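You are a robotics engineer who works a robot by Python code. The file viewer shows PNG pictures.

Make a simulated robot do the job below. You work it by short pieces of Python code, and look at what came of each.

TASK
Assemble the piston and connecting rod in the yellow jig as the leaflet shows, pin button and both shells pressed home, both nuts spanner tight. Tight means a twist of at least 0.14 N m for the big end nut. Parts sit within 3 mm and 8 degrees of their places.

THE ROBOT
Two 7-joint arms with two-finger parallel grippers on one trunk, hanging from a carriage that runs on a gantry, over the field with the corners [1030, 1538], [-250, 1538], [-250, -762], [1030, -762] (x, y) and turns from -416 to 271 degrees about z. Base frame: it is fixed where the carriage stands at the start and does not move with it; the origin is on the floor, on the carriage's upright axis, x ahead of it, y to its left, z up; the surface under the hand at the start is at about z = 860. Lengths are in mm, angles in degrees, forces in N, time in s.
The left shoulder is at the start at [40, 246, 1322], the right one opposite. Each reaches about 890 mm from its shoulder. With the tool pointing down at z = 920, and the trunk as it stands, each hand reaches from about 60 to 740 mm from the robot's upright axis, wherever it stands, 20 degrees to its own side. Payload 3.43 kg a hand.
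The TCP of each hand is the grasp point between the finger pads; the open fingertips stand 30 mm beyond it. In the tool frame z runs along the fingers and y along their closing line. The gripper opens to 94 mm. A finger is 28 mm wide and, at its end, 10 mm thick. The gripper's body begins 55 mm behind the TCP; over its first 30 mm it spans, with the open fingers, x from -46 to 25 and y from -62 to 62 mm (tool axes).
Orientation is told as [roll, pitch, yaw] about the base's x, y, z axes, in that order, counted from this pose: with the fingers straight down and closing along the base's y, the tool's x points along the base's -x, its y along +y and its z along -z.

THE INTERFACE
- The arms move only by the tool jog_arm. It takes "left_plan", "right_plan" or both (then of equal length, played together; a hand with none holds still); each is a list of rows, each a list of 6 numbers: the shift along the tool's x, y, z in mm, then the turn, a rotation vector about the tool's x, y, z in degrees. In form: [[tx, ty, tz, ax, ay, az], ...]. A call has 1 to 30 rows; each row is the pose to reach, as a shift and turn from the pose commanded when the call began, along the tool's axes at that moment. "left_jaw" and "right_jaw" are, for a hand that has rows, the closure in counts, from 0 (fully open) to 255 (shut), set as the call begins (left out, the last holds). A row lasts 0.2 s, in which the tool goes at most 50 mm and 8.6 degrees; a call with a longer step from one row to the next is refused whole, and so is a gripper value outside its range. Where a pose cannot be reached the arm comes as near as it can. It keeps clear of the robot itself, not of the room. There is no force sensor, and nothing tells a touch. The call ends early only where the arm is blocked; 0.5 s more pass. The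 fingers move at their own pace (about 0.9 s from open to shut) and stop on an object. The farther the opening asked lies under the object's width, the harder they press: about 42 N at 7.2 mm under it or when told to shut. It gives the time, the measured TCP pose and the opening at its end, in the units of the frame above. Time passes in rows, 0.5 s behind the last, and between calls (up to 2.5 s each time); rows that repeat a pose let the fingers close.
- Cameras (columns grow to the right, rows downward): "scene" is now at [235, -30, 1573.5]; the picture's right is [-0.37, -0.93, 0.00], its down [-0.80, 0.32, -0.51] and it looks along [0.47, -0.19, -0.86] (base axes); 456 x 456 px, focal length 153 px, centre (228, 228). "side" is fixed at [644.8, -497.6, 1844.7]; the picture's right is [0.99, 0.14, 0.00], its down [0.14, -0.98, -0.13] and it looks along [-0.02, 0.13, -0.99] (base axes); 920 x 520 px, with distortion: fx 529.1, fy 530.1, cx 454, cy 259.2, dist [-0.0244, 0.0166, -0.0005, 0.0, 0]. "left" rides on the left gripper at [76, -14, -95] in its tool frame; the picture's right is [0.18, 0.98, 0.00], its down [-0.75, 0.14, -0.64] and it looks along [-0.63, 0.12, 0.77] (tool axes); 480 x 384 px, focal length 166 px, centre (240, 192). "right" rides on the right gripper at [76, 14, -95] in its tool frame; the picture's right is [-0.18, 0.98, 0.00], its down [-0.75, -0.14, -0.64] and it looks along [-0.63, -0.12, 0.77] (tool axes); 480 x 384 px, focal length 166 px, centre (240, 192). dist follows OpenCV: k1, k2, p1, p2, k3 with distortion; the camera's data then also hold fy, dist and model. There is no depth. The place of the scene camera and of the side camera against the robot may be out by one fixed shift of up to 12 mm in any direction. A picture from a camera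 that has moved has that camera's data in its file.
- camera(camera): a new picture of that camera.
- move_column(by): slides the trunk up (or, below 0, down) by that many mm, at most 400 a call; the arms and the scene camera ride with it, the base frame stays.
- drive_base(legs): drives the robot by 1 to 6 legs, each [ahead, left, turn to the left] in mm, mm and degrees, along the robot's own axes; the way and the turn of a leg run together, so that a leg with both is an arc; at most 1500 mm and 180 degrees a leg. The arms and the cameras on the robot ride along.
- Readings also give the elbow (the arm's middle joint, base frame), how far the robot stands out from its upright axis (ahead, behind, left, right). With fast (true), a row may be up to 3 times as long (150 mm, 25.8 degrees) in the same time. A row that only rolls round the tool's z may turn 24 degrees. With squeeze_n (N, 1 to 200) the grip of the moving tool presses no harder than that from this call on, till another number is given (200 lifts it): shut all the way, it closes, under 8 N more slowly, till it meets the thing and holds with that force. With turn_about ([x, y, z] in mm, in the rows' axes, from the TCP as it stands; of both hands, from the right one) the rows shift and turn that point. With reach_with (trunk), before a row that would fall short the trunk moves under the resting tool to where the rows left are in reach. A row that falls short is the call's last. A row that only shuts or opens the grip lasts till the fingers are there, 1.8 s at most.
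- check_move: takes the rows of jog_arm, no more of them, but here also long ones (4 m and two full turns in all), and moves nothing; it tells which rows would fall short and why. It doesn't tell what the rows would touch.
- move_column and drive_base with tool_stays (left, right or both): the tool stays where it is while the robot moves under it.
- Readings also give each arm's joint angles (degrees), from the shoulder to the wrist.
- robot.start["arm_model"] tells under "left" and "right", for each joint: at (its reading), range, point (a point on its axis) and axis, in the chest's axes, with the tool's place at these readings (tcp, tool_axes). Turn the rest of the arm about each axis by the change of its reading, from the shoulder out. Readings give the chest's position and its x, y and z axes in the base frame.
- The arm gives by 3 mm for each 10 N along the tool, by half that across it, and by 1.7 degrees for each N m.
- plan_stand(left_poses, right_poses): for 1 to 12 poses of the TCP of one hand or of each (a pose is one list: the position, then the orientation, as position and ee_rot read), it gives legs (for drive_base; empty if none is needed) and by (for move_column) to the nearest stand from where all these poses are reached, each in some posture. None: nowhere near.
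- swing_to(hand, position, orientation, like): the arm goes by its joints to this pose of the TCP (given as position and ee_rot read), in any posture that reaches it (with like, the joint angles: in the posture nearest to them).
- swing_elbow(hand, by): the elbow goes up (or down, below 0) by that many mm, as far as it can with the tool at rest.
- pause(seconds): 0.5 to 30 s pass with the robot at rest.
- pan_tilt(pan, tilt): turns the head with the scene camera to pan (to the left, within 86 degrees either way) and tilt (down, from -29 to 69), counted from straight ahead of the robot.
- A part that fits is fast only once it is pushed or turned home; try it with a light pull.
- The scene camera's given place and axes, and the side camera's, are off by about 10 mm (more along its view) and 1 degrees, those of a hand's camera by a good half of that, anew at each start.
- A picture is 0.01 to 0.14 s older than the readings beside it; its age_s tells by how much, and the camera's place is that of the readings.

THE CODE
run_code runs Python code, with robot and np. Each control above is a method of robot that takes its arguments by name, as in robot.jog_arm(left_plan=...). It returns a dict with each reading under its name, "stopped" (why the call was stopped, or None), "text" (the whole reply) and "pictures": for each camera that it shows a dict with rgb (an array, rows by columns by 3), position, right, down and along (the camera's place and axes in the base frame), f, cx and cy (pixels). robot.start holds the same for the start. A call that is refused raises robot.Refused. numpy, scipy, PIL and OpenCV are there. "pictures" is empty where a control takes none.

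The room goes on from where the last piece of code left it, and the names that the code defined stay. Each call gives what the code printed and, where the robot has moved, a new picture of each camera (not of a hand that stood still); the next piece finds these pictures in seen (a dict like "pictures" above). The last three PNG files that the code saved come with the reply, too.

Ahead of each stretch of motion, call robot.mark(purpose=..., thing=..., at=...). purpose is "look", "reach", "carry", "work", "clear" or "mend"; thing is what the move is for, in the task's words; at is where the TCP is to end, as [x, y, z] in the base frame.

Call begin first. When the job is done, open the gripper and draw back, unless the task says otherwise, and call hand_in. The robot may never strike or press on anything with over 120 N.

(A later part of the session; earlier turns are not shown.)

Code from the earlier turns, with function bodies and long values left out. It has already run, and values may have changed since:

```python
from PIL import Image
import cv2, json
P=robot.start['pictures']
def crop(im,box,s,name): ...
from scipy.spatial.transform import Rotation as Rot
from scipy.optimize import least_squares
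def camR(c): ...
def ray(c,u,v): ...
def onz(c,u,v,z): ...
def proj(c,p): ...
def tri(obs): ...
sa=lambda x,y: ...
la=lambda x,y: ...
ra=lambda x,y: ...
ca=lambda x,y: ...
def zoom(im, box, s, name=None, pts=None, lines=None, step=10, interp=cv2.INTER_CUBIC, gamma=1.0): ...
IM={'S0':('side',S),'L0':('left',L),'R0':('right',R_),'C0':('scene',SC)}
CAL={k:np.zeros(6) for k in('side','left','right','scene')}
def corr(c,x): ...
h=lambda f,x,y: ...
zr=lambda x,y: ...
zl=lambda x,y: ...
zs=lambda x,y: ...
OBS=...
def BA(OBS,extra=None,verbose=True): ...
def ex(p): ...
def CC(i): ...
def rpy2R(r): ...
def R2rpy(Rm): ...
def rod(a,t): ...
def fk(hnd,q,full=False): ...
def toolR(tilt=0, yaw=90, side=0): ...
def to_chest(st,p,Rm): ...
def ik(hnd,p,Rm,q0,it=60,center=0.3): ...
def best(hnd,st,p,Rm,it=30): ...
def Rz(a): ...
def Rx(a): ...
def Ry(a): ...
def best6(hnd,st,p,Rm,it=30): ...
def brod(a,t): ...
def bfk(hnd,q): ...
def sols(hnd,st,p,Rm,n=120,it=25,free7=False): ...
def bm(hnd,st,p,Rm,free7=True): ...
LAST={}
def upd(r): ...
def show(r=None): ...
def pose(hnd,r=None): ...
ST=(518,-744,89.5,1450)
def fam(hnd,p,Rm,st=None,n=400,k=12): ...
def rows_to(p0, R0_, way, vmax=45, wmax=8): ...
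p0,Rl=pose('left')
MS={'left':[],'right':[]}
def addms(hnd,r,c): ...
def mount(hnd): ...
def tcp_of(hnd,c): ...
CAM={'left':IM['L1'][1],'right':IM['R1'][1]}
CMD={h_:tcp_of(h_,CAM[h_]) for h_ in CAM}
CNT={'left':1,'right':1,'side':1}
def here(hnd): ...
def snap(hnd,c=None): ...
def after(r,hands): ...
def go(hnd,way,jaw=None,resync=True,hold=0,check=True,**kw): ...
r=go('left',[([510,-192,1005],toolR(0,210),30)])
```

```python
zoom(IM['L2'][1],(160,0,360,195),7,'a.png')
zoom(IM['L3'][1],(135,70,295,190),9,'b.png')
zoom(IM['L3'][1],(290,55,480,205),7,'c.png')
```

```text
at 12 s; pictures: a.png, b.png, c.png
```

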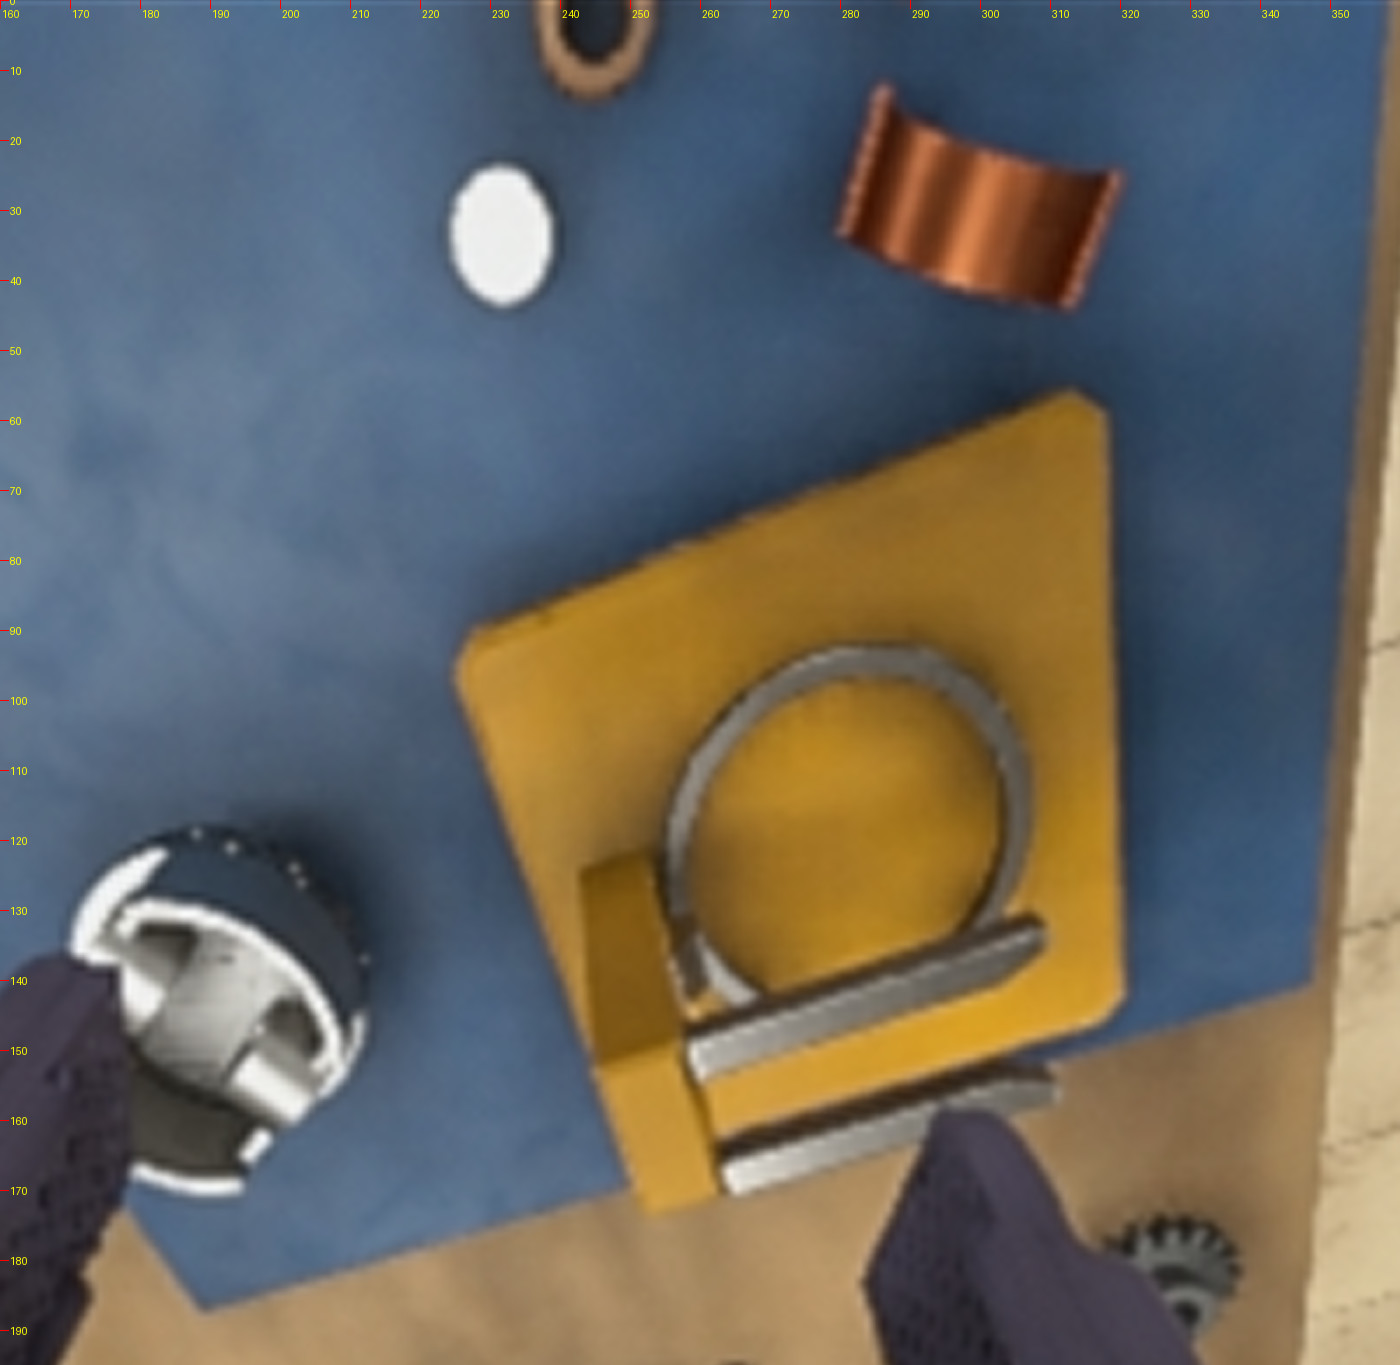

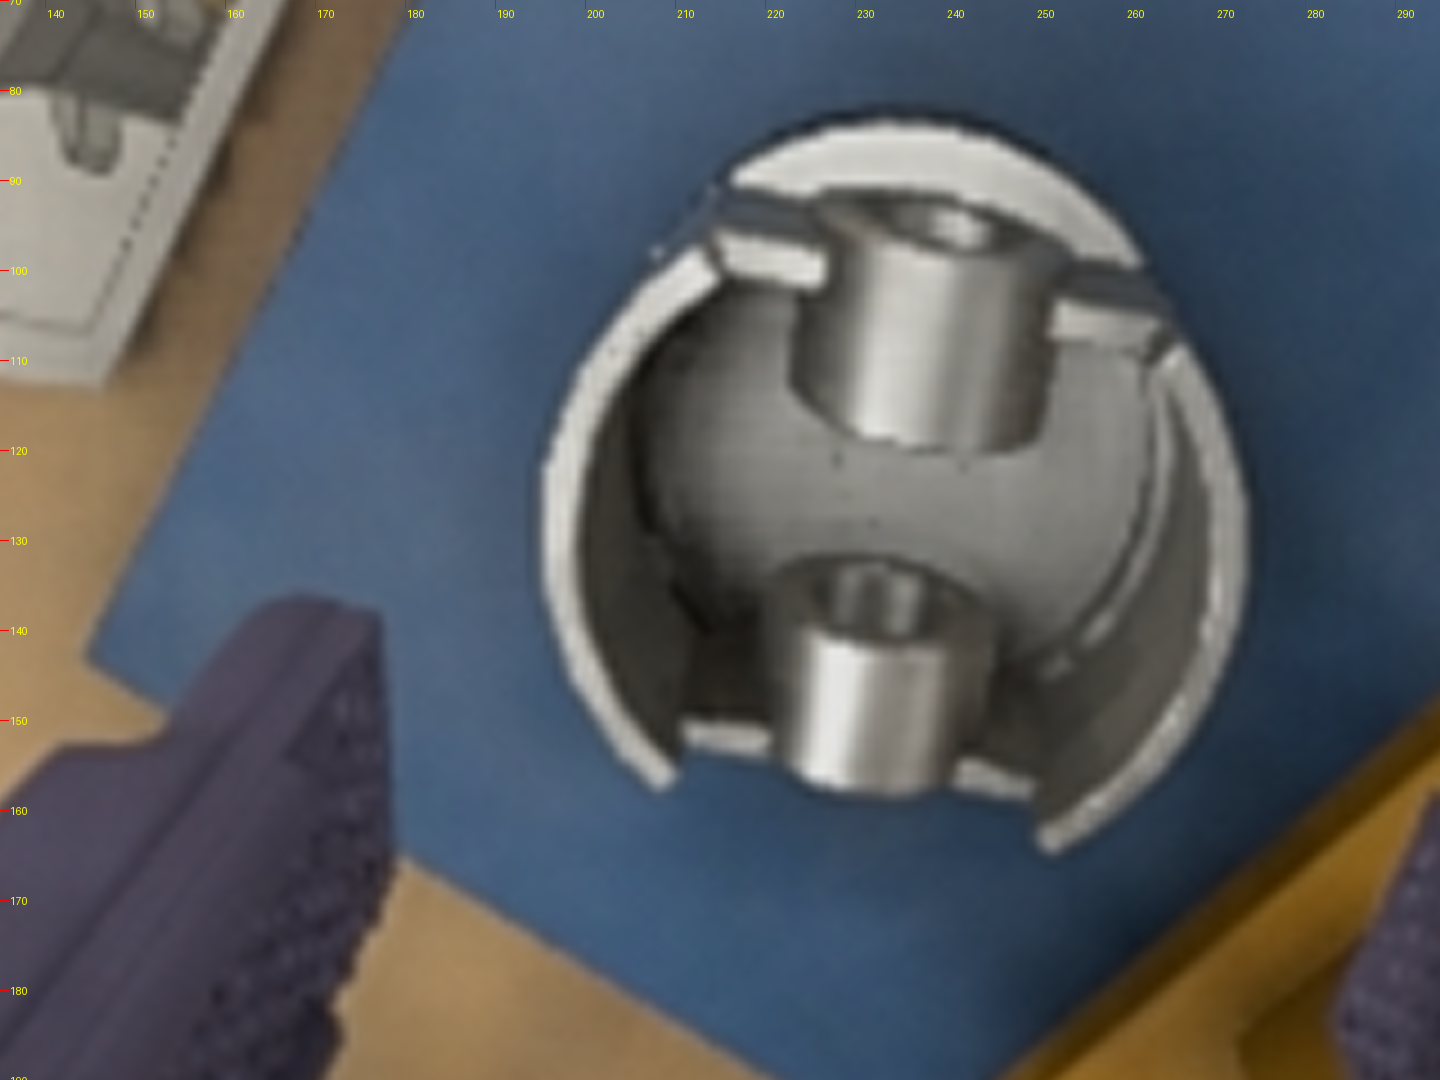

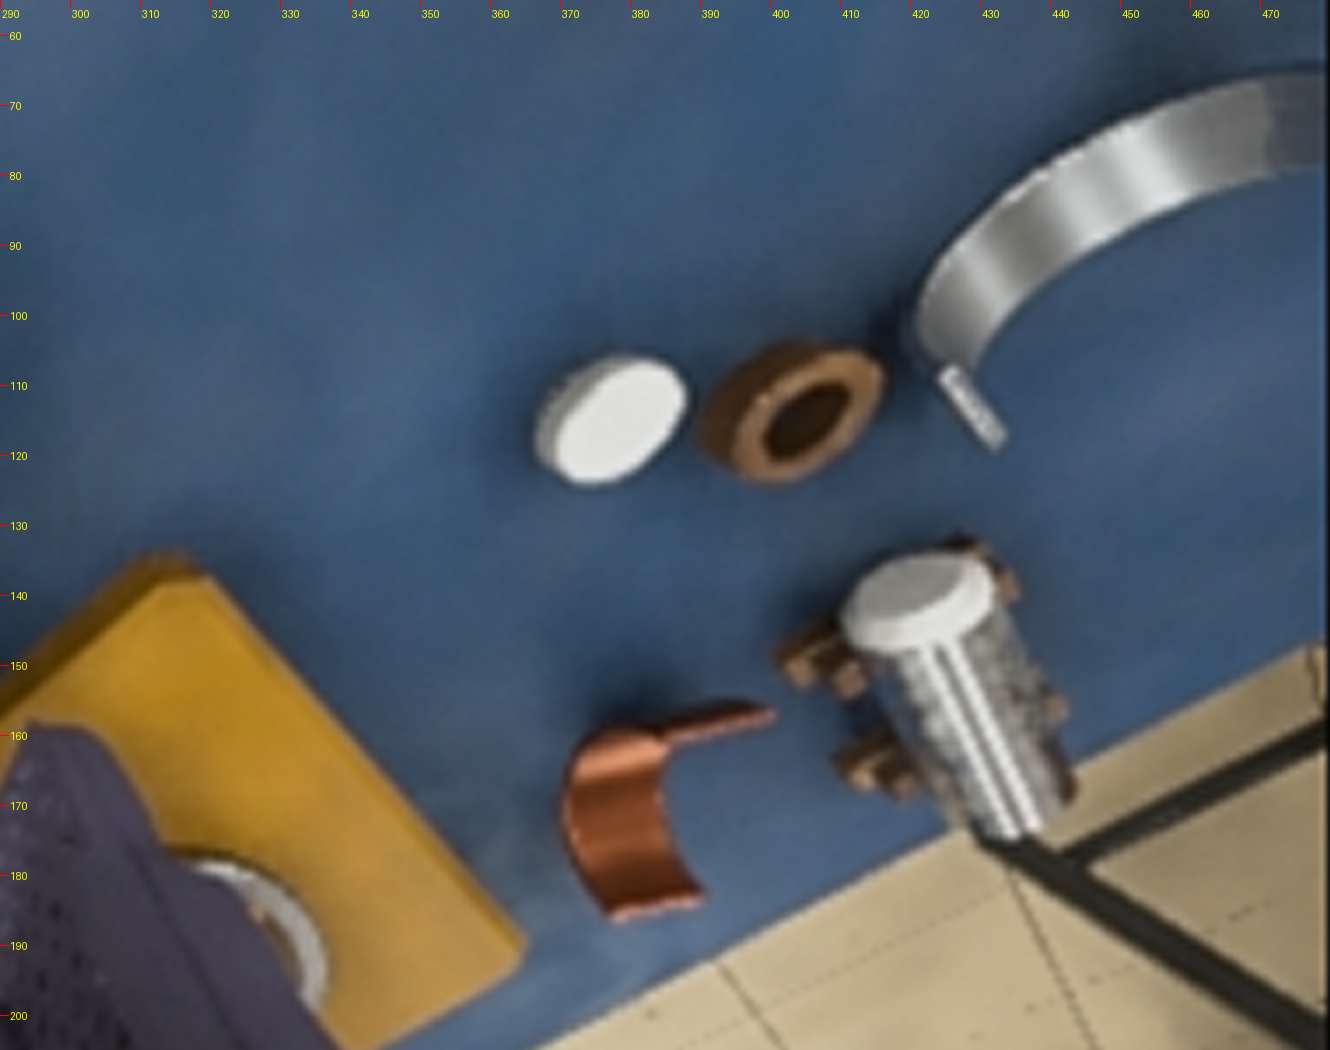

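```python
Z=lambda x0,y0,s:(lambda x,y:(x0+x/s,y0+y/s))
l1=Z(90,0,5);r1=Z(260,0,5);l2=Z(160,0,7);l3=Z(135,70,9);l3c=Z(290,55,7)
def add(n,**k): OBS.setdefault(n,{}).update(k)
add('matBL',L1=l1(942,773),R1=r1(851,559),L2=l2(203,1311),L3=l3(83,657))
add('matFL',L2=l2(1311,987))
add('matBR',S0=h(sa,1180,210),L1=l1(179,650),R1=r1(74,698))
add('postBL',L1=l1(968,511),L2=l2(650,1214)); add('postBR',L1=l1(890,497),L2=l2(594,1071))
add('postFL',L2=l2(722,1195)); add('postFR',L2=l2(686,1040))
add('button',L1=l1(633,339),R1=r1(587,228),L2=l2(502,235),L3=l3c(620,421))
add('ring',L1=l1(590,257),L3=l3c(808,415))
add('nut2',L1=l1(290,76),R1=r1(289,134))
add('small',L1=l1(349,560),R1=r1(285,553))
add('spring',L1=l1(92,46),R1=r1(121,192))
add('capL',S0=h(sa,869,209),L1=l1(409,656),R1=r1(321,625)); add('capR',S0=h(sa,1013,202),L1=l1(294,659),R1=r1(214,666))
add('boltL',S0=h(sa,795,676),L1=l1(387,155),R1=r1(389,160)); add('boltR',S0=h(sa,941,696),L1=l1(223,116),R1=r1(243,196))
add('leafTL',R1=r1(1018,1022)); add('leafBack',R1=r1(917,787))
add('cu1',S0=zs(692,1168),L2=l2(1122,176),L3=l3c(703,897))
OBS.pop('cu1'); OBS.pop('leafBL')
for k in OBS: OBS[k].pop('C0',None)
OBS={k:v for k,v in OBS.items() if len(v)>=2}
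def ex(p):
    return [(p['matBL'][2]-p[k][2])/.2 for k in('matFL','matFR','matBR')]+[(p['postBL'][2]-p[k][2])/.2 for k in('postFR','postFL','postBR')]+[(p['prongL'][2]-p['prongR'][2])/.3,(p['nut1'][2]-p['nut2'][2])/.3]
PP=BA(OBS,ex)
```

```text
{'side': array([ 2.38, -0.06,  1.08, -0.39,  0.8 , -0.16]), 'left': array([ 0.94,  2.78,  4.62, -0.64,  0.53,  0.43]), 'right': array([ 0.09,  1.98,  2.65, -0.05,  0.42, -0.07]), 'scene': array([-0.,  0.,  0.,  0., -0.,  0.])}
matBL [ 401.44 -107.98  869.91] {'S0': (-0.2, 0.2), 'L0': (0.5, -0.2), 'R0': (0.2, 0.3), 'L1': (-0.1, -0.0), 'R1': (-0.1, 0.0), 'L2': (-0.1, 0.1), 'L3': (0.2, 0.1)}
matFL [ 400.11 -484.97  869.92] {'S0': (-0.1, 0.1), 'R0': (-0.1, -0.0), 'L2': (-0.3, -0.2)}
matFR [ 898.84 -485.75  869.9 ] {'S0': (-0.1, 0.1), 'R0': (0.4, 0.5)}
postBL [ 477.64 -290.06 1003.79] {'S0': (0.3, 0.0), 'L0': (-1.2, 0.1), 'R0': (0.1, 0.1), 'L1': (-0.1, 0.1), 'L2': (-0.4, 0.6)}
postBR [ 513.01 -289.72 1003.77] {'S0': (-0.1, -0.1), 'L0': (-0.4, 0.3), 'R0': (-0.1, -0.7), 'L1': (-0.6, -0.2), 'L2': (-0.3, 0.1)}
postFL [ 477.82 -306.84 1003.79] {'S0': (0.1, -0.1), 'L0': (0.1, -0.2), 'R0': (0.3, 0.3), 'L2': (0.6, -0.1)}
postFR [ 513.45 -307.73 1003.88] {'S0': (0.1, 0.5), 'L0': (0.9, -0.5), 'R0': (-1.1, -0.2), 'L2': (-0.2, -0.0)}
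prongL [ 478.55 -372.95 1005.08] {'S0': (-0.2, 0.1), 'R0': (0.2, 0.2)}
prongR [ 513.46 -372.33 1005.1 ] {'S0': (-0.2, -0.2), 'L0': (0.1, 0.1), 'R0': (-0.5, 0.1)}
button [ 631.78 -314.43  883.15] {'S0': (-0.1, -0.1), 'L0': (0.1, 0.5), 'L1': (0.3, -0.1), 'R1': (0.2, 0.1), 'L2': (0.2, -0.2), 'L3': (-0.1, -0.2)}
ring [ 654.65 -341.48  880.67] {'S0': (0.1, 0.2), 'L0': (0.4, 0.9), 'R0': (0.1, -0.0), 'L1': (0.2, -0.1), 'L3': (-0.1, 0.2)}
nut1 [ 731.81 -480.69  877.09] {'S0': (0.3, -0.2), 'L0': (-0.3, -0.2), 'R0': (0.0, -0.1)}
nut2 [ 783.53 -378.15  877.1 ] {'S0': (0.1, 0.1), 'R0': (0.1, 0.1), 'L1': (0.3, -0.1), 'R1': (-0.1, 0.1)}
small [ 774.78 -191.64  903.09] {'S0': (-0.1, 0.1), 'L0': (0.3, 0.4), 'L1': (0.1, 0.0), 'R1': (-0.0, -0.2)}
spring [ 864.34 -372.41  876.54] {'S0': (-0.2, -0.0), 'R0': (0.2, -0.1), 'L1': (-0.1, -0.0), 'R1': (-0.1, 0.0)}
leafTL [ 441.79   55.02 1124.03] {'L0': (0.1, 0.1), 'R1': (0.0, -0.4)}
leafBack [ 420.5    31.04 1025.22] {'L0': (-0.2, -0.1), 'R1': (-0.1, 17.6)}
matBR [ 898.68 -108.23  869.9 ] {'S0': (0.1, -0.0), 'L1': (-0.2, -0.0), 'R1': (0.4, 0.0)}
capL [ 747.   -142.39  902.73] {'S0': (0.1, 0.2), 'L1': (0.2, 0.2), 'R1': (0.1, -0.0)}
capR [ 812.95 -129.37  903.6 ] {'S0': (0.3, 0.1), 'L1': (0.3, 0.3), 'R1': (0.1, -0.3)}
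boltL [ 741.08 -360.29  893.14] {'S0': (0.0, -0.5), 'L1': (0.1, -0.2), 'R1': (-0.2, -0.2)}
boltR [ 808.42 -360.17  891.38] {'S0': (0.1, -0.3), 'L1': (0.1, -0.0), 'R1': (-0.1, -0.3)}
at 12 s; pictures: none, as the robot has not moved
```

```python
OBS.pop('leafBack')
def toolcam(hnd,x=None):
    t,Q=mount(hnd); c=dict(position=t,right=Q[:,0],down=Q[:,1],along=Q[:,2],f=165.8,cx=240.,cy=192.)
    return corr(c,CAL[hnd] if x is None else x)
for hnd in('left','right'):
    tc=toolcam(hnd); print(hnd,tc['position'])
    for sy in(-1,1): print([proj(tc,[x,sy*47,30])[0] for x in(14,8,0,-8,-14)])
def hcat(ims,name):
    W=sum(i.width for i in ims);H=max(i.height for i in ims);o=Image.new('RGB',(W,H));x=0
    for i in ims:o.paste(i,(x,0));x+=i.width
    o.save(name)
hcat([zoom(IM['L3'][1],(130,125,200,225),10,gamma=.6),zoom(IM['L2'][1],(270,140,340,240),10,gamma=.6)],'a.png')
hcat([zoom(IM['R0'][1],(140,140,210,240),10,gamma=.6),zoom(IM['R1'][1],(280,125,350,225),10,gamma=.6)],'b.png')
```

```text
left [ 71.19 -12.62 -93.05]
[array([179.57, 136.86]), array([179.93, 144.25]), array([180.39, 153.44]), array([180.82, 161.96]), array([181.12, 167.96])]
[array([296.19, 156.73]), array([293.37, 162.95]), array([289.84, 170.74]), array([286.56, 178.  ]), array([284.23, 183.13])]
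right [ 72.82  13.67 -94.41]
[array([180.68, 159.29]), array([183.5 , 165.39]), array([187.03, 173.03]), array([190.33, 180.17]), array([192.67, 185.23])]
[array([294.96, 139.78]), array([294.72, 146.92]), array([294.42, 155.83]), array([294.14, 164.1 ]), array([293.94, 169.93])]
at 12 s; pictures: a.png, b.png
```

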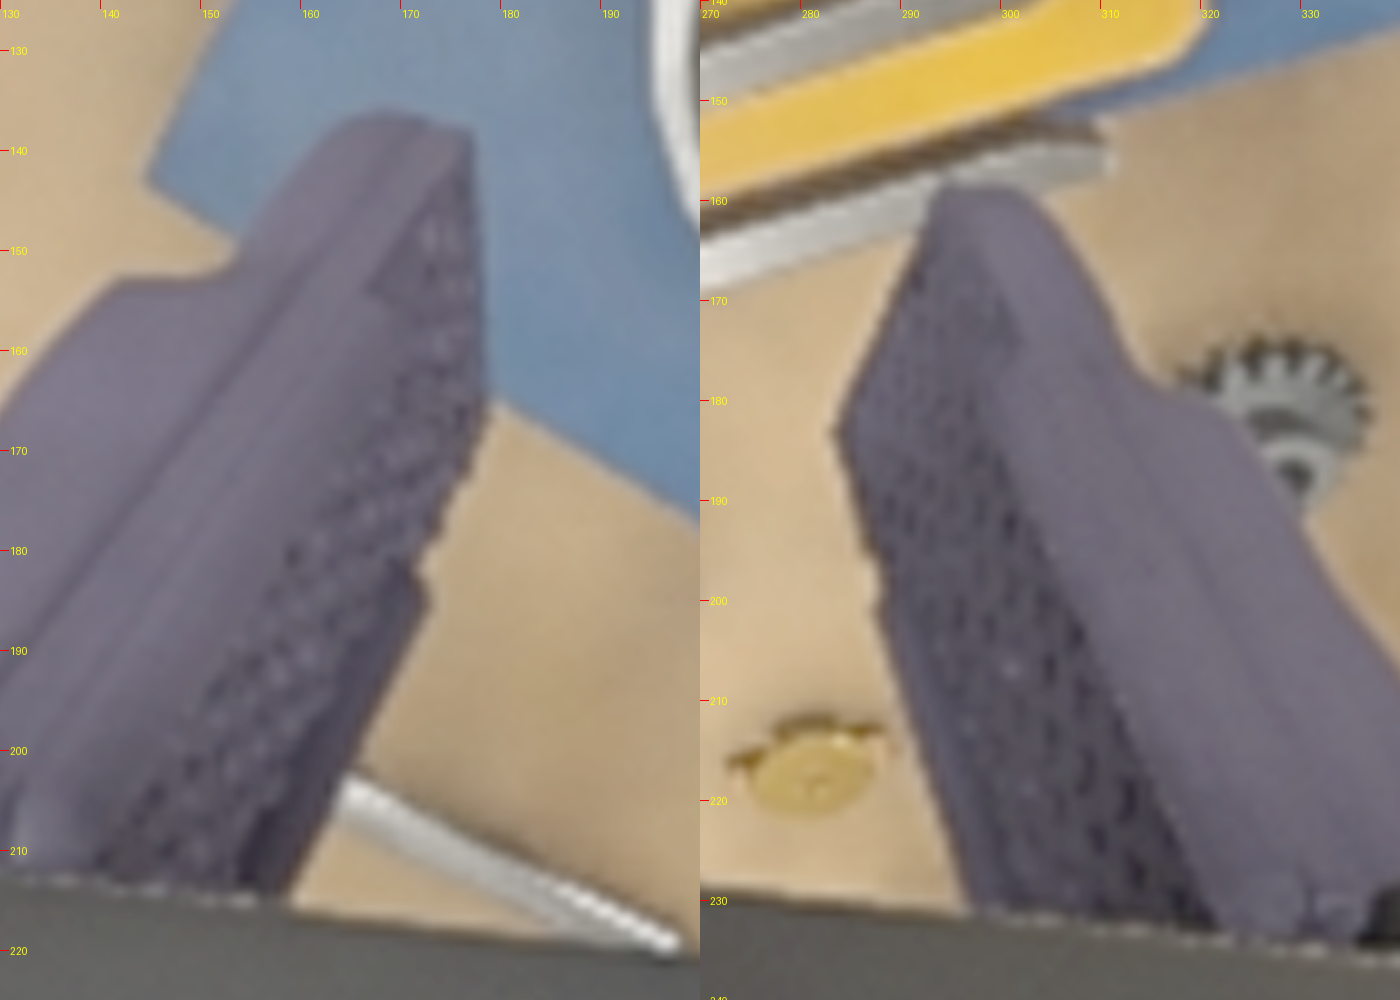

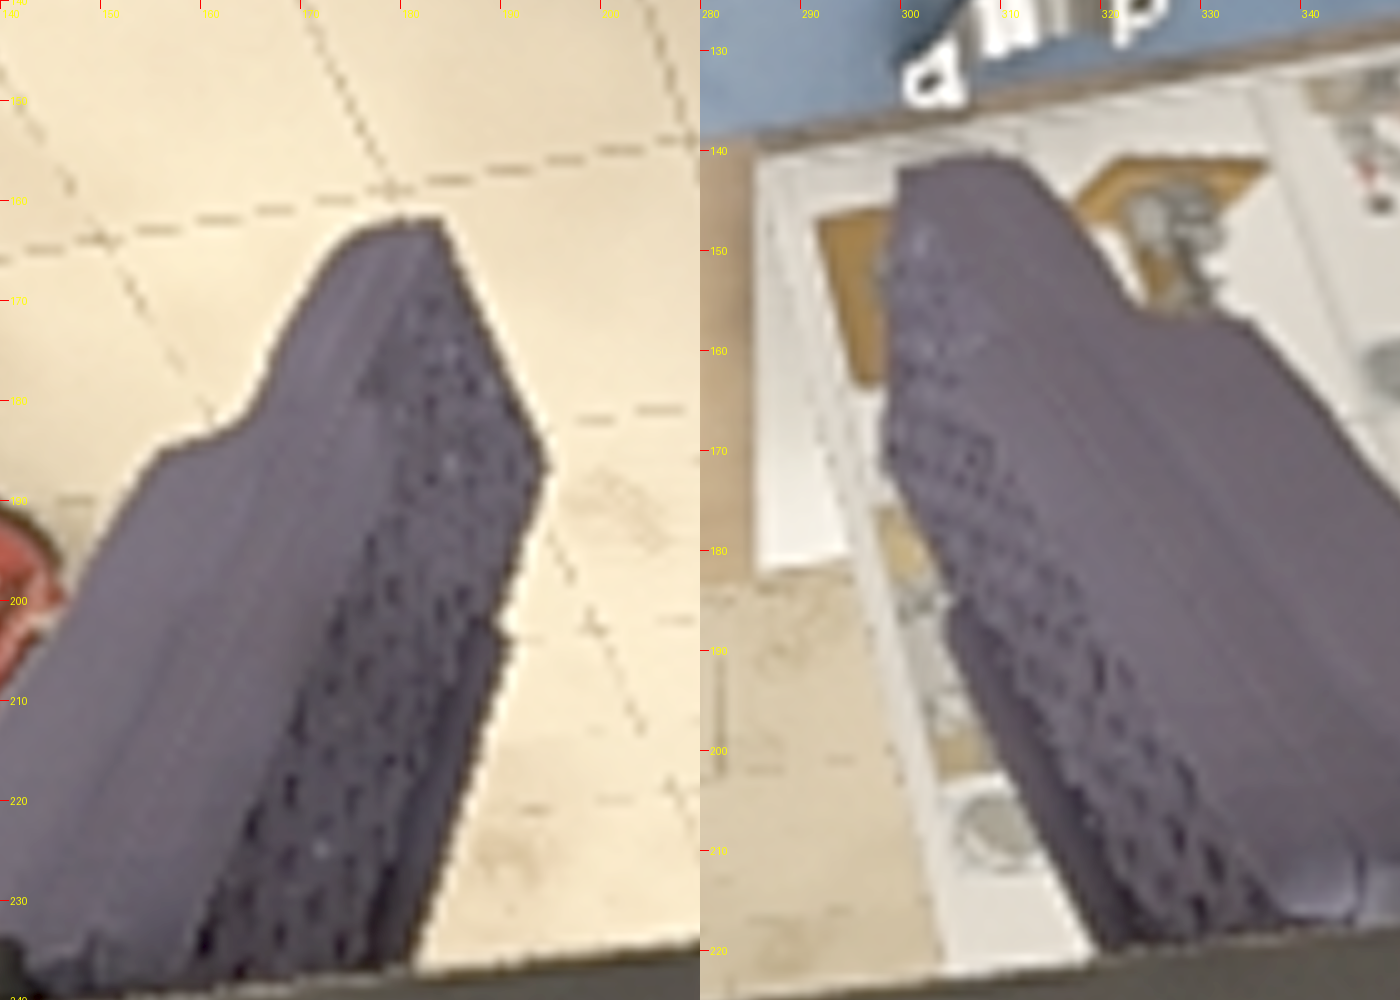

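```python
FING={'left':[(177.2,137.9),(178.9,166.0),(293.5,158.2),(283.3,183.0)],'right':[(184.1,161.8),(194.9,186.5),(299.7,141.9),(298.4,171.0)]}
def rays(c,uv):
    uv=np.atleast_2d(uv).astype(float); fx=c['f'];fy=c.get('fy',fx)
    x=(uv[:,0]-c['cx'])/fx;y=(uv[:,1]-c['cy'])/fy
    if 'dist' in c:
        K=np.array([[fx,0,c['cx']],[0,fy,c['cy']],[0,0,1]]); xy=cv2.undistortPoints(uv[:,None].copy(),K,np.array(c['dist'],float))[:,0]; x,y=xy.T
    return np.c_[x,y,np.ones(len(x))]@camR(c)
def onplane(c,uv,p0,n):
    d=rays(c,uv);o=np.array(c['position'],float); t=((np.array(p0)-o)@np.array(n))/(d@np.array(n)); return o+d*t[:,None],t
def classmask(c,kind):
    im=cv2.GaussianBlur(c['rgb'],(0,0),0.8); hsv=cv2.cvtColor(im,cv2.COLOR_RGB2HSV).astype(int); H,Sa,V=hsv[...,0],hsv[...,1],hsv[...,2]
    if kind=='mat': m=(H>100)&(H<115)&(Sa>55)&(V>55)
    if kind=='floor':
        m=(H>12)&(H<28)&(Sa>25)&(Sa<110)&(V>150); m=cv2.morphologyEx(m.astype(np.uint8),cv2.MORPH_CLOSE,np.ones((3,3)))>0
    return m
def planematch(i,j,z,kind,win=9,step=10,hp=4):
    ci,cj=CC(i),CC(j); gi=cv2.cvtColor(ci['rgb'],cv2.COLOR_RGB2GRAY).astype(np.float32); gj=cv2.cvtColor(cj['rgb'],cv2.COLOR_RGB2GRAY).astype(np.float32)
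    Hh,W=gi.shape; U,V=np.meshgrid(np.arange(W),np.arange(Hh)); uv=np.c_[U.ravel(),V.ravel()]
    X,t=onplane(ci,uv,[0,0,z],[0,0,1]); q=proj(cj,X).reshape(Hh,W,2).astype(np.float32)
    front=((X-cj['position'])@cj['along']>0)&(t>0)
    mi=classmask(ci,kind)&front.reshape(Hh,W); mj=cv2.remap(classmask(cj,kind).astype(np.uint8),q[...,0],q[...,1],cv2.INTER_NEAREST)>0
    if kind=='floor':
        for c_ in(ci,cj):
            o=c_['position']; Y=o+(X-o)*((868-o[2])/(z-o[2])); mi&=~((Y[:,1]>-520)&(Y[:,1]<130)&(Y[:,0]>-250)&(Y[:,0]<1550)).reshape(Hh,W)
    m=cv2.erode((mi&mj).astype(np.uint8),np.ones((2*win+5,2*win+5)),borderValue=0)>0
    w=cv2.remap(cv2.GaussianBlur(gj,(0,0),0.7),q[...,0],q[...,1],cv2.INTER_LINEAR)
    f=lambda g:cv2.GaussianBlur(g,(0,0),1.0)-cv2.GaussianBlur(g,(0,0),hp)
    a,b=f(gi),f(w); out=[]
    for y in range(win+5,Hh-win-5,step):
        for x in range(win+5,W-win-5,step):
            if not m[y,x]: continue
            T=a[y-win:y+win+1,x-win:x+win+1]; Sx=b[y-win-4:y+win+5,x-win-4:x+win+5]
            cc=cv2.matchTemplate(Sx,T,cv2.TM_CCOEFF_NORMED); yy,xx=np.unravel_index(cc.argmax(),cc.shape)
            if cc[yy,xx]<0.8 or not(0<xx<8 and 0<yy<8): continue
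            n=cc[yy-1:yy+2,xx-1:xx+2].astype(float); g=np.array([n[1,2]-n[1,0],n[2,1]-n[0,1]])/2
            Hs=-np.array([[n[1,2]+n[1,0]-2*n[1,1],(n[2,2]+n[0,0]-n[0,2]-n[2,0])/4],[0,n[2,1]+n[0,1]-2*n[1,1]]]);Hs[1,0]=Hs[0,1]
            if np.linalg.eigvalsh(Hs)[0]<0.04: continue
            d=np.linalg.solve(Hs,g)+[xx-4,yy-4]
            out.append([x,y,*proj(cj,onplane(ci,[[x+d[0],y+d[1]]],[0,0,z],[0,0,1])[0])[0],*d,cc[yy,xx]])
    return np.array(out)
PM=[]
for i in('L0','L1','L2','L3','R0','R1'):
    for j in('S0','L2','R0'):
        if i==j or (i,j)==('L2','R0'): continue
        for kind,z in(('floor',0),('mat',870)):
            o=planematch(i,j,z,kind)
            if len(o)>2: PM.append((i,j,kind,o)); print(i,j,kind,len(o),np.median(o[:,4:6],0),o[:,4:6].std(0))
```

```text
L1 S0 mat 14 [ 0.14 -0.15] [0.84 0.62]
L1 L2 mat 10 [ 0.51 -0.05] [0.2  0.12]
L2 S0 mat 54 [-0.18 -0.56] [0.29 0.25]
L3 R0 floor 4 [-0.26  0.08] [0.21 0.06]
L3 R0 mat 4 [-0.06  0.04] [0.23 0.15]
R0 S0 floor 27 [0.2  0.04] [0.35 0.28]
R0 L2 floor 29 [0.77 0.32] [0.21 0.24]
R1 S0 mat 4 [ 0.46 -1.73] [0.52 0.75]
at 12 s; pictures: none, as the robot has not moved
```

```python
ZM=[868.]; FW=[13.]
def BA2(OBS,extra=None,verbose=True,usefing=1.0):
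    names=list(OBS); cams=['side','left','right']
    used=sorted({i for o in OBS.values() for i in o}|{m[0] for m in PM}|{m[1] for m in PM})
    p0=[tri([(CC(i),*uv) for i,uv in OBS[n].items()])[0] for n in names]
    x0=np.r_[np.concatenate([CAL[c] for c in cams]),ZM[0],FW[0],30,np.ravel(p0)]
    sig={'side':[6,6,10,.7,.7,.7],'left':[3,3,4,.5,.5,.5],'right':[3,3,4,.5,.5,.5]}
    byim={i:[(k,OBS[n][i]) for k,n in enumerate(names) if i in OBS[n]] for i in used}
    TC={h_:toolcam(h_,np.zeros(6)) for h_ in FING}
    def f(x,dbg=False):
        r=[np.concatenate([x[6*j:6*j+6]/sig[c] for j,c in enumerate(cams)])]
        X={c:x[6*j:6*j+6] for j,c in enumerate(cams)}; zm,w,zt=x[18:21]; pp=x[21:].reshape(-1,3)
        C={i:corr(IM[i][1],X[IM[i][0]]) for i in used}
        for i in used:
            if byim[i]:
                e=proj(C[i],pp[[k for k,_ in byim[i]]])-np.array([uv for _,uv in byim[i]]); r.append(e.ravel()/0.35)
                if dbg: print(i,'rms',np.sqrt((e**2).mean()).round(2),e.mean(0),[(names[k],ee.round(1).tolist()) for (k,_),ee in zip(byim[i],e) if np.abs(ee).max()>0.8])
        for i,j,kind,o in PM:
            e=proj(C[j],onplane(C[i],o[:,:2],[0,0,0 if kind=='floor' else zm],[0,0,1])[0])-o[:,2:4]; r.append(e.ravel()/0.6)
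            if dbg: print(i,j,kind,np.median(e,0),e.std(0))
        for h_ in FING:
            e=proj(corr(TC[h_],X[h_]),[[w,-47,zt],[-w,-47,zt],[w,47,zt],[-w,47,zt]])-FING[h_]; r.append(e.ravel()/0.4*usefing)
            if dbg: print(h_,'fingers',e.ravel())
        P_=dict(zip(names,pp)); r.append([(zt-30)/.3,(w-13)/1,(P_['matBL'][2]-zm)/.2])
        if extra: r.append(extra(P_))
        return np.concatenate(r)
    s=least_squares(f,x0,loss='soft_l1',max_nfev=40); x=s.x
    for j,c in enumerate(cams): CAL[c]=x[6*j:6*j+6].copy()
    ZM[0],FW[0]=x[18:20]; pp=dict(zip(names,x[21:].reshape(-1,3)))
    if verbose:
        f(x,True); print(CAL,x[18:21]); print('sd',np.sqrt(np.diag(np.linalg.inv(s.jac.T@s.jac)))[:21])
        print({n:p.round(1).tolist() for n,p in pp.items()})
    return pp
PP=BA2(OBS,ex)
```

```text
L0 rms 0.61 [-0.03  0.02] [('postBL', [-1.4, -0.3]), ('postFR', [0.5, -1.0]), ('button', [-0.1, 0.9]), ('ring', [0.2, 1.5])]
L1 rms 0.28 [0.   0.08] []
L2 rms 0.45 [-0.47 -0.1 ] [('matFL', [-0.8, -0.3])]
L3 rms 0.59 [-0.56  0.33] [('button', [-1.2, 0.1])]
R0 rms 0.44 [0.06 0.37] [('matBL', [-0.0, 0.8]), ('postFL', [0.4, 0.8]), ('postFR', [-1.0, 0.1])]
R1 rms 0.32 [-0.03 -0.31] [('matBL', [-0.8, -0.1])]
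S0 rms 0.23 [0.02 0.03] []
L1 S0 mat [0.06 0.03] [0.55 0.38]
L1 L2 mat [-0.19 -0.4 ] [0.17 0.53]
L2 S0 mat [-0.05 -0.02] [0.17 0.15]
L3 R0 floor [-0.2  -0.11] [0.19 0.13]
L3 R0 mat [-0.86  0.5 ] [0.13 0.07]
R0 S0 floor [0.11 0.02] [0.62 0.93]
R0 L2 floor [0.02 0.09] [0.25 0.27]
R1 S0 mat [ 0.39 -0.97] [0.53 0.58]
left fingers [0.71 0.55 0.67 2.06 1.12 0.06 0.05 0.39]
right fingers [ 0.11 -0.38  0.37 -0.41 -0.5   0.31 -0.79 -0.17]
{'side': array([ 3.52,  3.64,  1.13, -0.24,  0.76, -0.37]), 'left': array([ 2.17,  2.41,  5.01, -0.51,  0.51,  0.39]), 'right': array([-3.59,  0.39,  3.42, -0.14,  0.69, -0.09]), 'scene': array([-0.,  0.,  0.,  0., -0.,  0.])} [866.08  13.33  29.94]
sd [1.13 1.08 1.17 0.06 0.06 0.07 0.3  0.37 0.54 0.04 0.05 0.06 0.34 0.35 0.61 0.05 0.05 0.05 0.94 0.21 0.31]
{'matBL': [399.9, -107.8, 866.1], 'matFL': [399.3, -487.1, 866.1], 'matFR': [900.5, -485.8, 866.1], 'postBL': [477.1, -291.2, 1001.2], 'postBR': [512.6, -290.7, 1001.2], 'postFL': [477.4, -308.1, 1001.2], 'postFR': [512.8, -309.0, 1001.4], 'prongL': [478.0, -374.6, 1002.3], 'prongR': [513.4, -374.0, 1002.4], 'button': [632.5, -315.2, 881.2], 'ring': [655.5, -342.2, 879.6], 'nut1': [732.5, -481.7, 874.2], 'nut2': [784.5, -378.6, 874.2], 'small': [775.1, -191.5, 900.6], 'spring': [865.6, -372.7, 873.8], 'leafTL': [440.8, 54.9, 1124.3], 'matBR': [899.6, -106.9, 866.1], 'capL': [747.1, -141.9, 900.1], 'capR': [813.3, -128.8, 901.2], 'boltL': [741.8, -360.9, 890.0], 'boltR': [809.4, -360.7, 888.6]}
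at 12 s; pictures: none, as the robot has not moved
```

```python
EP0=np.zeros(3); FOC={'side':0.,'left':0.,'right':0.,'scene':0.}; PRE={'L0','R0'}; IMN={}
def mk(i,x,ep,fo,n=None):
    c=corr(IM[i][1],x if n is None else x+n); c['f']=c['f']*(1+fo/100)
    if 'fy' in c: c['fy']*=1+fo/100
    if i in PRE:
        Q=Rz(ep[2]); o=np.array([550,-300,0.]); c['position']=Q@(c['position']-o)+o+[ep[0],ep[1],0]
        for k in('right','down','along'): c[k]=Q@c[k]
    return c
def CC(i): return mk(i,CAL[IM[i][0]],EP0,FOC[IM[i][0]],IMN.get(i))
def BA2(OBS,extra=None,verbose=True,usefing=1.0,sep=3.,sf=1.,sn=.01):
    names=list(OBS); cams=['side','left','right']
    used=sorted({i for o in OBS.values() for i in o}|{m[0] for m in PM}|{m[1] for m in PM})
    p0=[tri([(CC(i),*uv) for i,uv in OBS[n].items()])[0] for n in names]
    nu=len(used) if sn>.02 else 0
    x0=np.r_[np.concatenate([CAL[c] for c in cams]),ZM[0],FW[0],30,EP0,[FOC[c] for c in cams],np.zeros(6*nu),np.ravel(p0)]
    sig={'side':[6,6,10,.7,.7,.7],'left':[3,3,4,.5,.5,.5],'right':[3,3,4,.5,.5,.5]}
    byim={i:[(k,OBS[n][i]) for k,n in enumerate(names) if i in OBS[n]] for i in used}
    TC={h_:toolcam(h_,np.zeros(6)) for h_ in FING}
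    def f(x,dbg=False):
        r=[np.concatenate([x[6*j:6*j+6]/sig[c] for j,c in enumerate(cams)]),x[21:24]/[sep,sep,sep/10],x[24:27]/sf]
        X={c:x[6*j:6*j+6] for j,c in enumerate(cams)}; F=dict(zip(cams,x[24:27])); zm,w,zt=x[18:21]; pp=x[27+6*nu:].reshape(-1,3)
        N=x[27:27+6*nu].reshape(-1,6); r.append((N/(sn*np.array([1,1,1,.15,.15,.15]))).ravel())
        C={i:mk(i,X[IM[i][0]],x[21:24],F[IM[i][0]],N[k] if nu else None) for k,i in enumerate(used)}
        for i in used:
            if byim[i]:
                e=proj(C[i],pp[[k for k,_ in byim[i]]])-np.array([uv for _,uv in byim[i]]); r.append(e.ravel()/0.35)
                if dbg: print(i,'rms',np.sqrt((e**2).mean()).round(2),e.mean(0),[(names[k],ee.round(1).tolist()) for (k,_),ee in zip(byim[i],e) if np.abs(ee).max()>0.8])
        for i,j,kind,o in PM:
            e=proj(C[j],onplane(C[i],o[:,:2],[0,0,0 if kind=='floor' else zm],[0,0,1])[0])-o[:,2:4]; r.append(e.ravel()/0.6)
            if dbg: print(i,j,kind,np.median(e,0),e.std(0),end=';')
        for h_ in FING:
            tc=corr(TC[h_],X[h_]); tc['f']*=1+F[h_]/100
            e=proj(tc,[[w,-47,zt],[-w,-47,zt],[w,47,zt],[-w,47,zt]])-FING[h_]; r.append(e.ravel()/0.4*usefing)
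            if dbg: print(h_,'fingers',e.ravel())
        P_=dict(zip(names,pp)); r.append([(zt-30)/.3,(w-13)/1,(P_['matBL'][2]-zm)/.2])
        if extra: r.append(extra(P_))
        return np.concatenate(r)
    s=least_squares(f,x0,loss='soft_l1',max_nfev=40); x=s.x
    for j,c in enumerate(cams): CAL[c]=x[6*j:6*j+6].copy(); FOC[c]=x[24+j]
    EP0[:]=x[21:24]; ZM[0],FW[0]=x[18:20]; pp=dict(zip(names,x[27+6*nu:].reshape(-1,3)))
    if verbose:
        f(x,True); print('cost',s.cost,CAL,x[18:27]); print('sd',np.sqrt(np.diag(np.linalg.inv(s.jac.T@s.jac)))[:27])
        if nu: print({i:x[27+6*k:33+6*k] for k,i in enumerate(used)})
        print({n:p.round(1).tolist() for n,p in pp.items()})
    return pp
PP=BA2(OBS,ex,sf=.01)
PP=BA2(OBS,ex,sf=2)
```

```text
L0 rms 0.61 [-0.14 -0.07] [('matBL', [0.5, -0.8]), ('postBL', [-1.8, -0.3]), ('postBR', [-0.9, -0.0]), ('postFR', [0.4, -0.9]), ('ring', [0.3, 1.1])]
L1 rms 0.32 [-0.04  0.09] [('postBR', [-1.0, -0.5])]
L2 rms 0.44 [-0.47 -0.13] []
L3 rms 0.43 [-0.09  0.45] []
R0 rms 0.36 [0.09 0.2 ] [('postFR', [-0.9, -0.1])]
R1 rms 0.32 [-0.08 -0.25] [('matBL', [-1.0, 0.0])]
S0 rms 0.2 [0.04 0.05] []
L1 S0 mat [-0.02  0.03] [0.4  0.35];L1 L2 mat [-0.1  -0.31] [0.16 0.53];L2 S0 mat [-0.05 -0.03] [0.17 0.15];L3 R0 floor [-0.48 -0.11] [0.19 0.14];L3 R0 mat [-0.41  0.06] [0.13 0.07];R0 S0 floor [0.11 0.02] [0.6  0.94];R0 L2 floor [0.08 0.14] [0.26 0.27];R1 S0 mat [ 0.26 -0.8 ] [0.51 0.6 ];left fingers [ 1.1   0.84  1.11  2.22  0.79 -0.09 -0.15  0.23]
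right fingers [ 0.14 -0.09  0.42 -0.19 -1.36  0.43 -1.45 -0.11]
cost 124.91190210724427 {'side': array([ 4.3 ,  3.83,  2.02, -0.23,  0.72, -0.21]), 'left': array([ 2.49,  2.47,  4.08, -0.55,  0.37,  0.49]), 'right': array([-3.13,  0.68,  2.52, -0.02,  0.59,  0.04]), 'scene': array([-0.,  0.,  0.,  0., -0.,  0.])} [867.96  13.39  29.95   2.28   0.02  -0.01   0.     0.    -0.  ]
sd [1.19 1.18 1.18 0.06 0.07 0.09 0.35 0.36 0.68 0.05 0.06 0.07 0.45 0.33 0.73 0.06 0.08 0.07 1.01 0.19 0.3  0.6  0.55 0.09 0.01 0.01 0.01]
{'matBL': [401.3, -107.8, 868.0], 'matFL': [400.1, -486.3, 868.0], 'matFR': [899.5, -486.4, 868.0], 'postBL': [478.1, -291.3, 1002.9], 'postBR': [513.6, -290.9, 1002.9], 'postFL': [478.4, -307.9, 1002.8], 'postFR': [513.8, -308.9, 1003.1], 'prongL': [479.0, -374.4, 1003.8], 'prongR': [514.1, -373.8, 1003.9], 'button': [632.6, -315.6, 882.7], 'ring': [655.5, -342.5, 880.4], 'nut1': [732.1, -481.8, 876.3], 'nut2': [784.1, -379.4, 876.4], 'small': [775.3, -192.6, 902.5], 'spring': [865.0, -373.7, 875.9], 'leafTL': [442.8, 54.4, 1125.6], 'matBR': [899.7, -108.6, 868.0], 'capL': [747.5, -143.2, 902.2], 'capR': [813.6, -130.3, 903.2], 'boltL': [741.6, -361.6, 892.2], 'boltR': [809.0, -361.5, 890.8]}
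L0 rms 0.57 [-0.16 -0.03] [('postBL', [-1.7, -0.2]), ('postFR', [0.4, -0.8]), ('ring', [0.3, 1.1])]
L1 rms 0.3 [-0.05  0.09] [('postBR', [-1.0, -0.5])]
L2 rms 0.43 [-0.46 -0.09] []
L3 rms 0.44 [0.01 0.45] []
R0 rms 0.35 [0.11 0.16] []
R1 rms 0.41 [-0.18 -0.19] [('matBL', [-1.6, 0.1])]
S0 rms 0.19 [0.02 0.07] []
L1 S0 mat [-0.01 -0.03] [0.39 0.35];L1 L2 mat [-0.16 -0.26] [0.16 0.52];L2 S0 mat [-0.03 -0.04] [0.17 0.15];L3 R0 floor [-0.25 -0.2 ] [0.16 0.13];L3 R0 mat [-0.51  0.11] [0.14 0.07];R0 S0 floor [ 0.01 -0.02] [0.41 0.96];R0 L2 floor [0.07 0.12] [0.25 0.29];R1 S0 mat [ 0.24 -0.86] [0.51 0.58];left fingers [ 1.69  0.96  1.61  2.04  0.78 -0.12 -0.05 -0.02]
right fingers [-0.   -0.03  0.39 -0.03 -0.2   0.2  -0.49 -0.16]
cost 116.65191534230277 {'side': array([ 6.17,  2.49, -6.43, -0.29,  0.61, -0.19]), 'left': array([ 2.25,  2.58,  3.23, -0.57,  0.37,  0.51]), 'right': array([-3.66,  0.27,  4.96, -0.09,  0.66,  0.09]), 'scene': array([-0.,  0.,  0.,  0., -0.,  0.])} [868.76  13.32  29.97   2.37   0.36   0.     0.8    0.17  -0.71]
sd [1.28 1.33 4.71 0.08 0.07 0.08 0.37 0.36 0.93 0.06 0.06 0.07 0.31 0.34 0.81 0.07 0.08 0.07 1.05 0.18 0.3  0.6  0.56 0.09 0.43 0.25 0.3 ]
{'matBL': [401.6, -107.8, 868.8], 'matFL': [400.2, -486.0, 868.8], 'matFR': [899.4, -486.2, 868.8], 'postBL': [478.2, -291.0, 1003.3], 'postBR': [513.6, -290.7, 1003.3], 'postFL': [478.4, -307.7, 1003.3], 'postFR': [513.9, -308.7, 1003.5], 'prongL': [479.1, -374.1, 1004.3], 'prongR': [514.1, -373.5, 1004.4], 'button': [632.6, -315.4, 883.2], 'ring': [655.5, -342.3, 880.8], 'nut1': [732.2, -481.5, 876.9], 'nut2': [784.0, -379.2, 876.9], 'small': [775.2, -192.6, 903.3], 'spring': [864.8, -373.5, 876.9], 'leafTL': [442.4, 53.9, 1126.8], 'matBR': [899.3, -108.9, 868.8], 'capL': [747.3, -143.7, 903.9], 'capR':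 [813.2, -130.7, 904.6], 'boltL': [741.5, -361.4, 893.0], 'boltR': [808.9, -361.4, 891.5]}
at 12 s; pictures: none, as the robot has not moved
```

```python
FING['left'][1]=(179.3,167.0)
PP=BA2(OBS,ex,sf=.01,verbose=False); print(CAL,ZM,EP0)
def circ(c,r,a=(1,0,0),b=(0,1,0),t0=0,t1=360,n=90):
    t=np.radians(np.linspace(t0,t1,n)); return np.array(c,float)+r*(np.outer(np.cos(t),a)+np.outer(np.sin(t),b))
def dcurve(c,curve,uv):
    q=proj(c,curve); uv=np.atleast_2d(np.array(uv,float))
    if len(q)==1: return (uv-q).ravel()
    A=q[:-1];D=q[1:]-A; L2=(D**2).sum(1)+1e-12
    t=np.clip(((uv[:,None]-A)*D).sum(2)/L2,0,1); E=uv[:,None]-(A+t[...,None]*D); d=np.linalg.norm(E,axis=2); k=d.argmin(1); n=np.arange(len(uv))
    return d[n,k]*np.sign(D[k,0]*E[n,k,1]-D[k,1]*E[n,k,0]+1e-12)
def fit(model,x0,obs,prior=None,pr=True):
    # obs: list of (camera, key, pixels); model(x)-> dict key->curve
    def f(x):
        m=model(x); r=[dcurve(c,np.atleast_2d(m[k]),uv)/0.35 for c,k,uv in obs]
        if prior: r.append(np.ravel(prior(x)))
        return np.concatenate(r)
    s=least_squares(f,np.array(x0,float),loss='soft_l1')
    if pr:
        m=model(s.x); print('x',s.x,'sd',np.sqrt(np.diag(np.linalg.pinv(s.jac.T@s.jac))),'rms',[round(float(np.sqrt((dcurve(c,np.atleast_2d(m[k]),uv)**2).mean())),2) for c,k,uv in obs])
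    return s.x
def zz(f,pts): return [f(*p) for p in pts]
def pist(x):
    cx,cy,z,R,yaw,ha=x; c=np.array([cx,cy,z]); e=lambda a:c+R*np.array([np.cos(np.radians(a)),np.sin(np.radians(a)),0])
    return dict(rim=circ(c,R),e1=e(yaw+90-ha),e2=e(yaw+90+ha),e3=e(yaw-90-ha),e4=e(yaw-90+ha))
L3c,L2c,S0c=CC('L3'),CC('L2'),CC('S0')
ob=[(L3c,'rim',zz(l3,[(640,298),(585,365),(550,450),(542,530),(552,620),(585,705),(625,762),(1215,400),(1243,480),(1247,560),(1230,640),(1190,725),(1130,795)])),
(L3c,'e1',[l3(703,250)]),(L3c,'e2',[l3(658,792)]),(L3c,'e4',[l3(1180,342)]),(L3c,'e3',[l3(1052,856)]),
(S0c,'rim',zz(zs,[(420,122),(470,82),(540,67),(520,366),(600,358),(660,318)])),
(L2c,'rim',zz(l2,[(170,899),(240,916),(300,961),(339,1020),(135,1181),(190,1193)]))]
XP=fit(pist,[514,-183,930,39,30,48],ob)
print('boss edge dirs')
for a,b,z in(((720,232),(1160,316),XP[2]-14),((684,741),(1032,800),XP[2]-14)):
    A,B=onz(L3c,*l3(*a),z),onz(L3c,*l3(*b),z); print(A,B,np.degrees(np.arctan2(*(B-A)[[1,0]])))
def ringm(x): return dict(o=circ(x[:3],x[3]),i=circ(x[:3],x[4]))
L0c,R0c,L1c,R1c=CC('L0'),CC('R0'),CC('L1'),CC('R1')
ob=[(L2c,'o',zz(l2,[(668,850),(690,770),(740,700),(810,655),(880,643),(950,660),(1005,710),(1030,790),(1022,870)])),
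(S0c,'o',zz(zs,[(200,880),(225,975),(290,1045),(375,1066),(460,1045),(530,980),(561,880),(535,785),(480,730)])),
(L1c,'o',zz(l1,[(832,300),(850,215),(900,165),(945,156),(995,175),(1028,225),(850,370),(880,405)])),
(R0c,'o',zz(zr,[(195,520),(215,440),(270,360),(345,308),(415,297),(490,320),(540,370),(215,630),(270,685),(340,700),(420,685),(490,635)])),
(L0c,'o',zz(zl,[(298,370),(315,315),(360,283),(420,276),(500,300),(580,350),(650,415),(315,445),(350,505)]))]
XR=fit(ringm,[496,-355,885,46,41],ob,prior=lambda x:[x[4]-41])
```

```text
{'side': array([ 4.32,  3.8 ,  1.99, -0.23,  0.72, -0.2 ]), 'left': array([ 2.47,  2.46,  4.04, -0.55,  0.37,  0.5 ]), 'right': array([-3.11,  0.68,  2.5 , -0.02,  0.59,  0.04]), 'scene': array([-0.,  0.,  0.,  0., -0.,  0.])} [np.float64(867.9766404554549)] [ 2.3   0.04 -0.01]
x [ 513.02 -185.55  927.26   40.49   30.12   51.01] sd [0.23 0.16 0.53 0.14 0.45 0.45] rms [0.28, 0.71, 0.25, 0.22, 0.29, 0.33, 0.54]
boss edge dirs
[ 527.05 -149.31  913.26] [ 552.14 -191.72  913.26] -59.39459794970343
[ 474.2  -180.19  913.26] [ 497.81 -222.13  913.26] -60.6196886409555
x [ 495.98 -357.45  894.96   46.6    41.  ] sd [0.2  0.24 0.43 0.16 1.  ] rms [0.46, 0.41, 0.44, 0.38, 0.63]
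at 12 s; pictures: none, as the robot has not moved
```

```python
def jaw(hnd,counts,n=1,**kw):
    r=robot.jog_arm(**{hnd+'_plan':[[0]*6]*n,hnd+'_jaw':int(counts)},**kw); return after(r,[hnd])
robot.mark(purpose='reach',thing='piston',at=[513,-185.5,939])
Rp=toolR(0,210.1)
r=go('left',[([513,-185.5,970],Rp,25),([513,-185.5,939.5],Rp,16)])
r=jaw('left',255)
zoom(CAM['left'],(130,70,350,240),6,'a.png')
```

```text
L4 t 13.7 stop None tcp [ 513.82 -186.12  940.49] rpy [  -0.07    0.56 -150.21] err [ 0.82 -0.62  0.99] [ 0.34 -0.45 -0.31] gap 93.9 q [74.7, -9.9, -125.5, 38.1, -56.4, 14.5, -92.5]
L5 t 14.9 stop None tcp [ 513.32 -185.92  940.14] rpy [  -0.15    0.57 -150.2 ] err [ 0.32 -0.42  0.64] [ 0.41 -0.42 -0.3 ] gap 79.4 q [74.7, -9.8, -125.5, 38.1, -56.3, 14.4, -92.5]
at 15 s; pictures: scene, left, side, a.png
```

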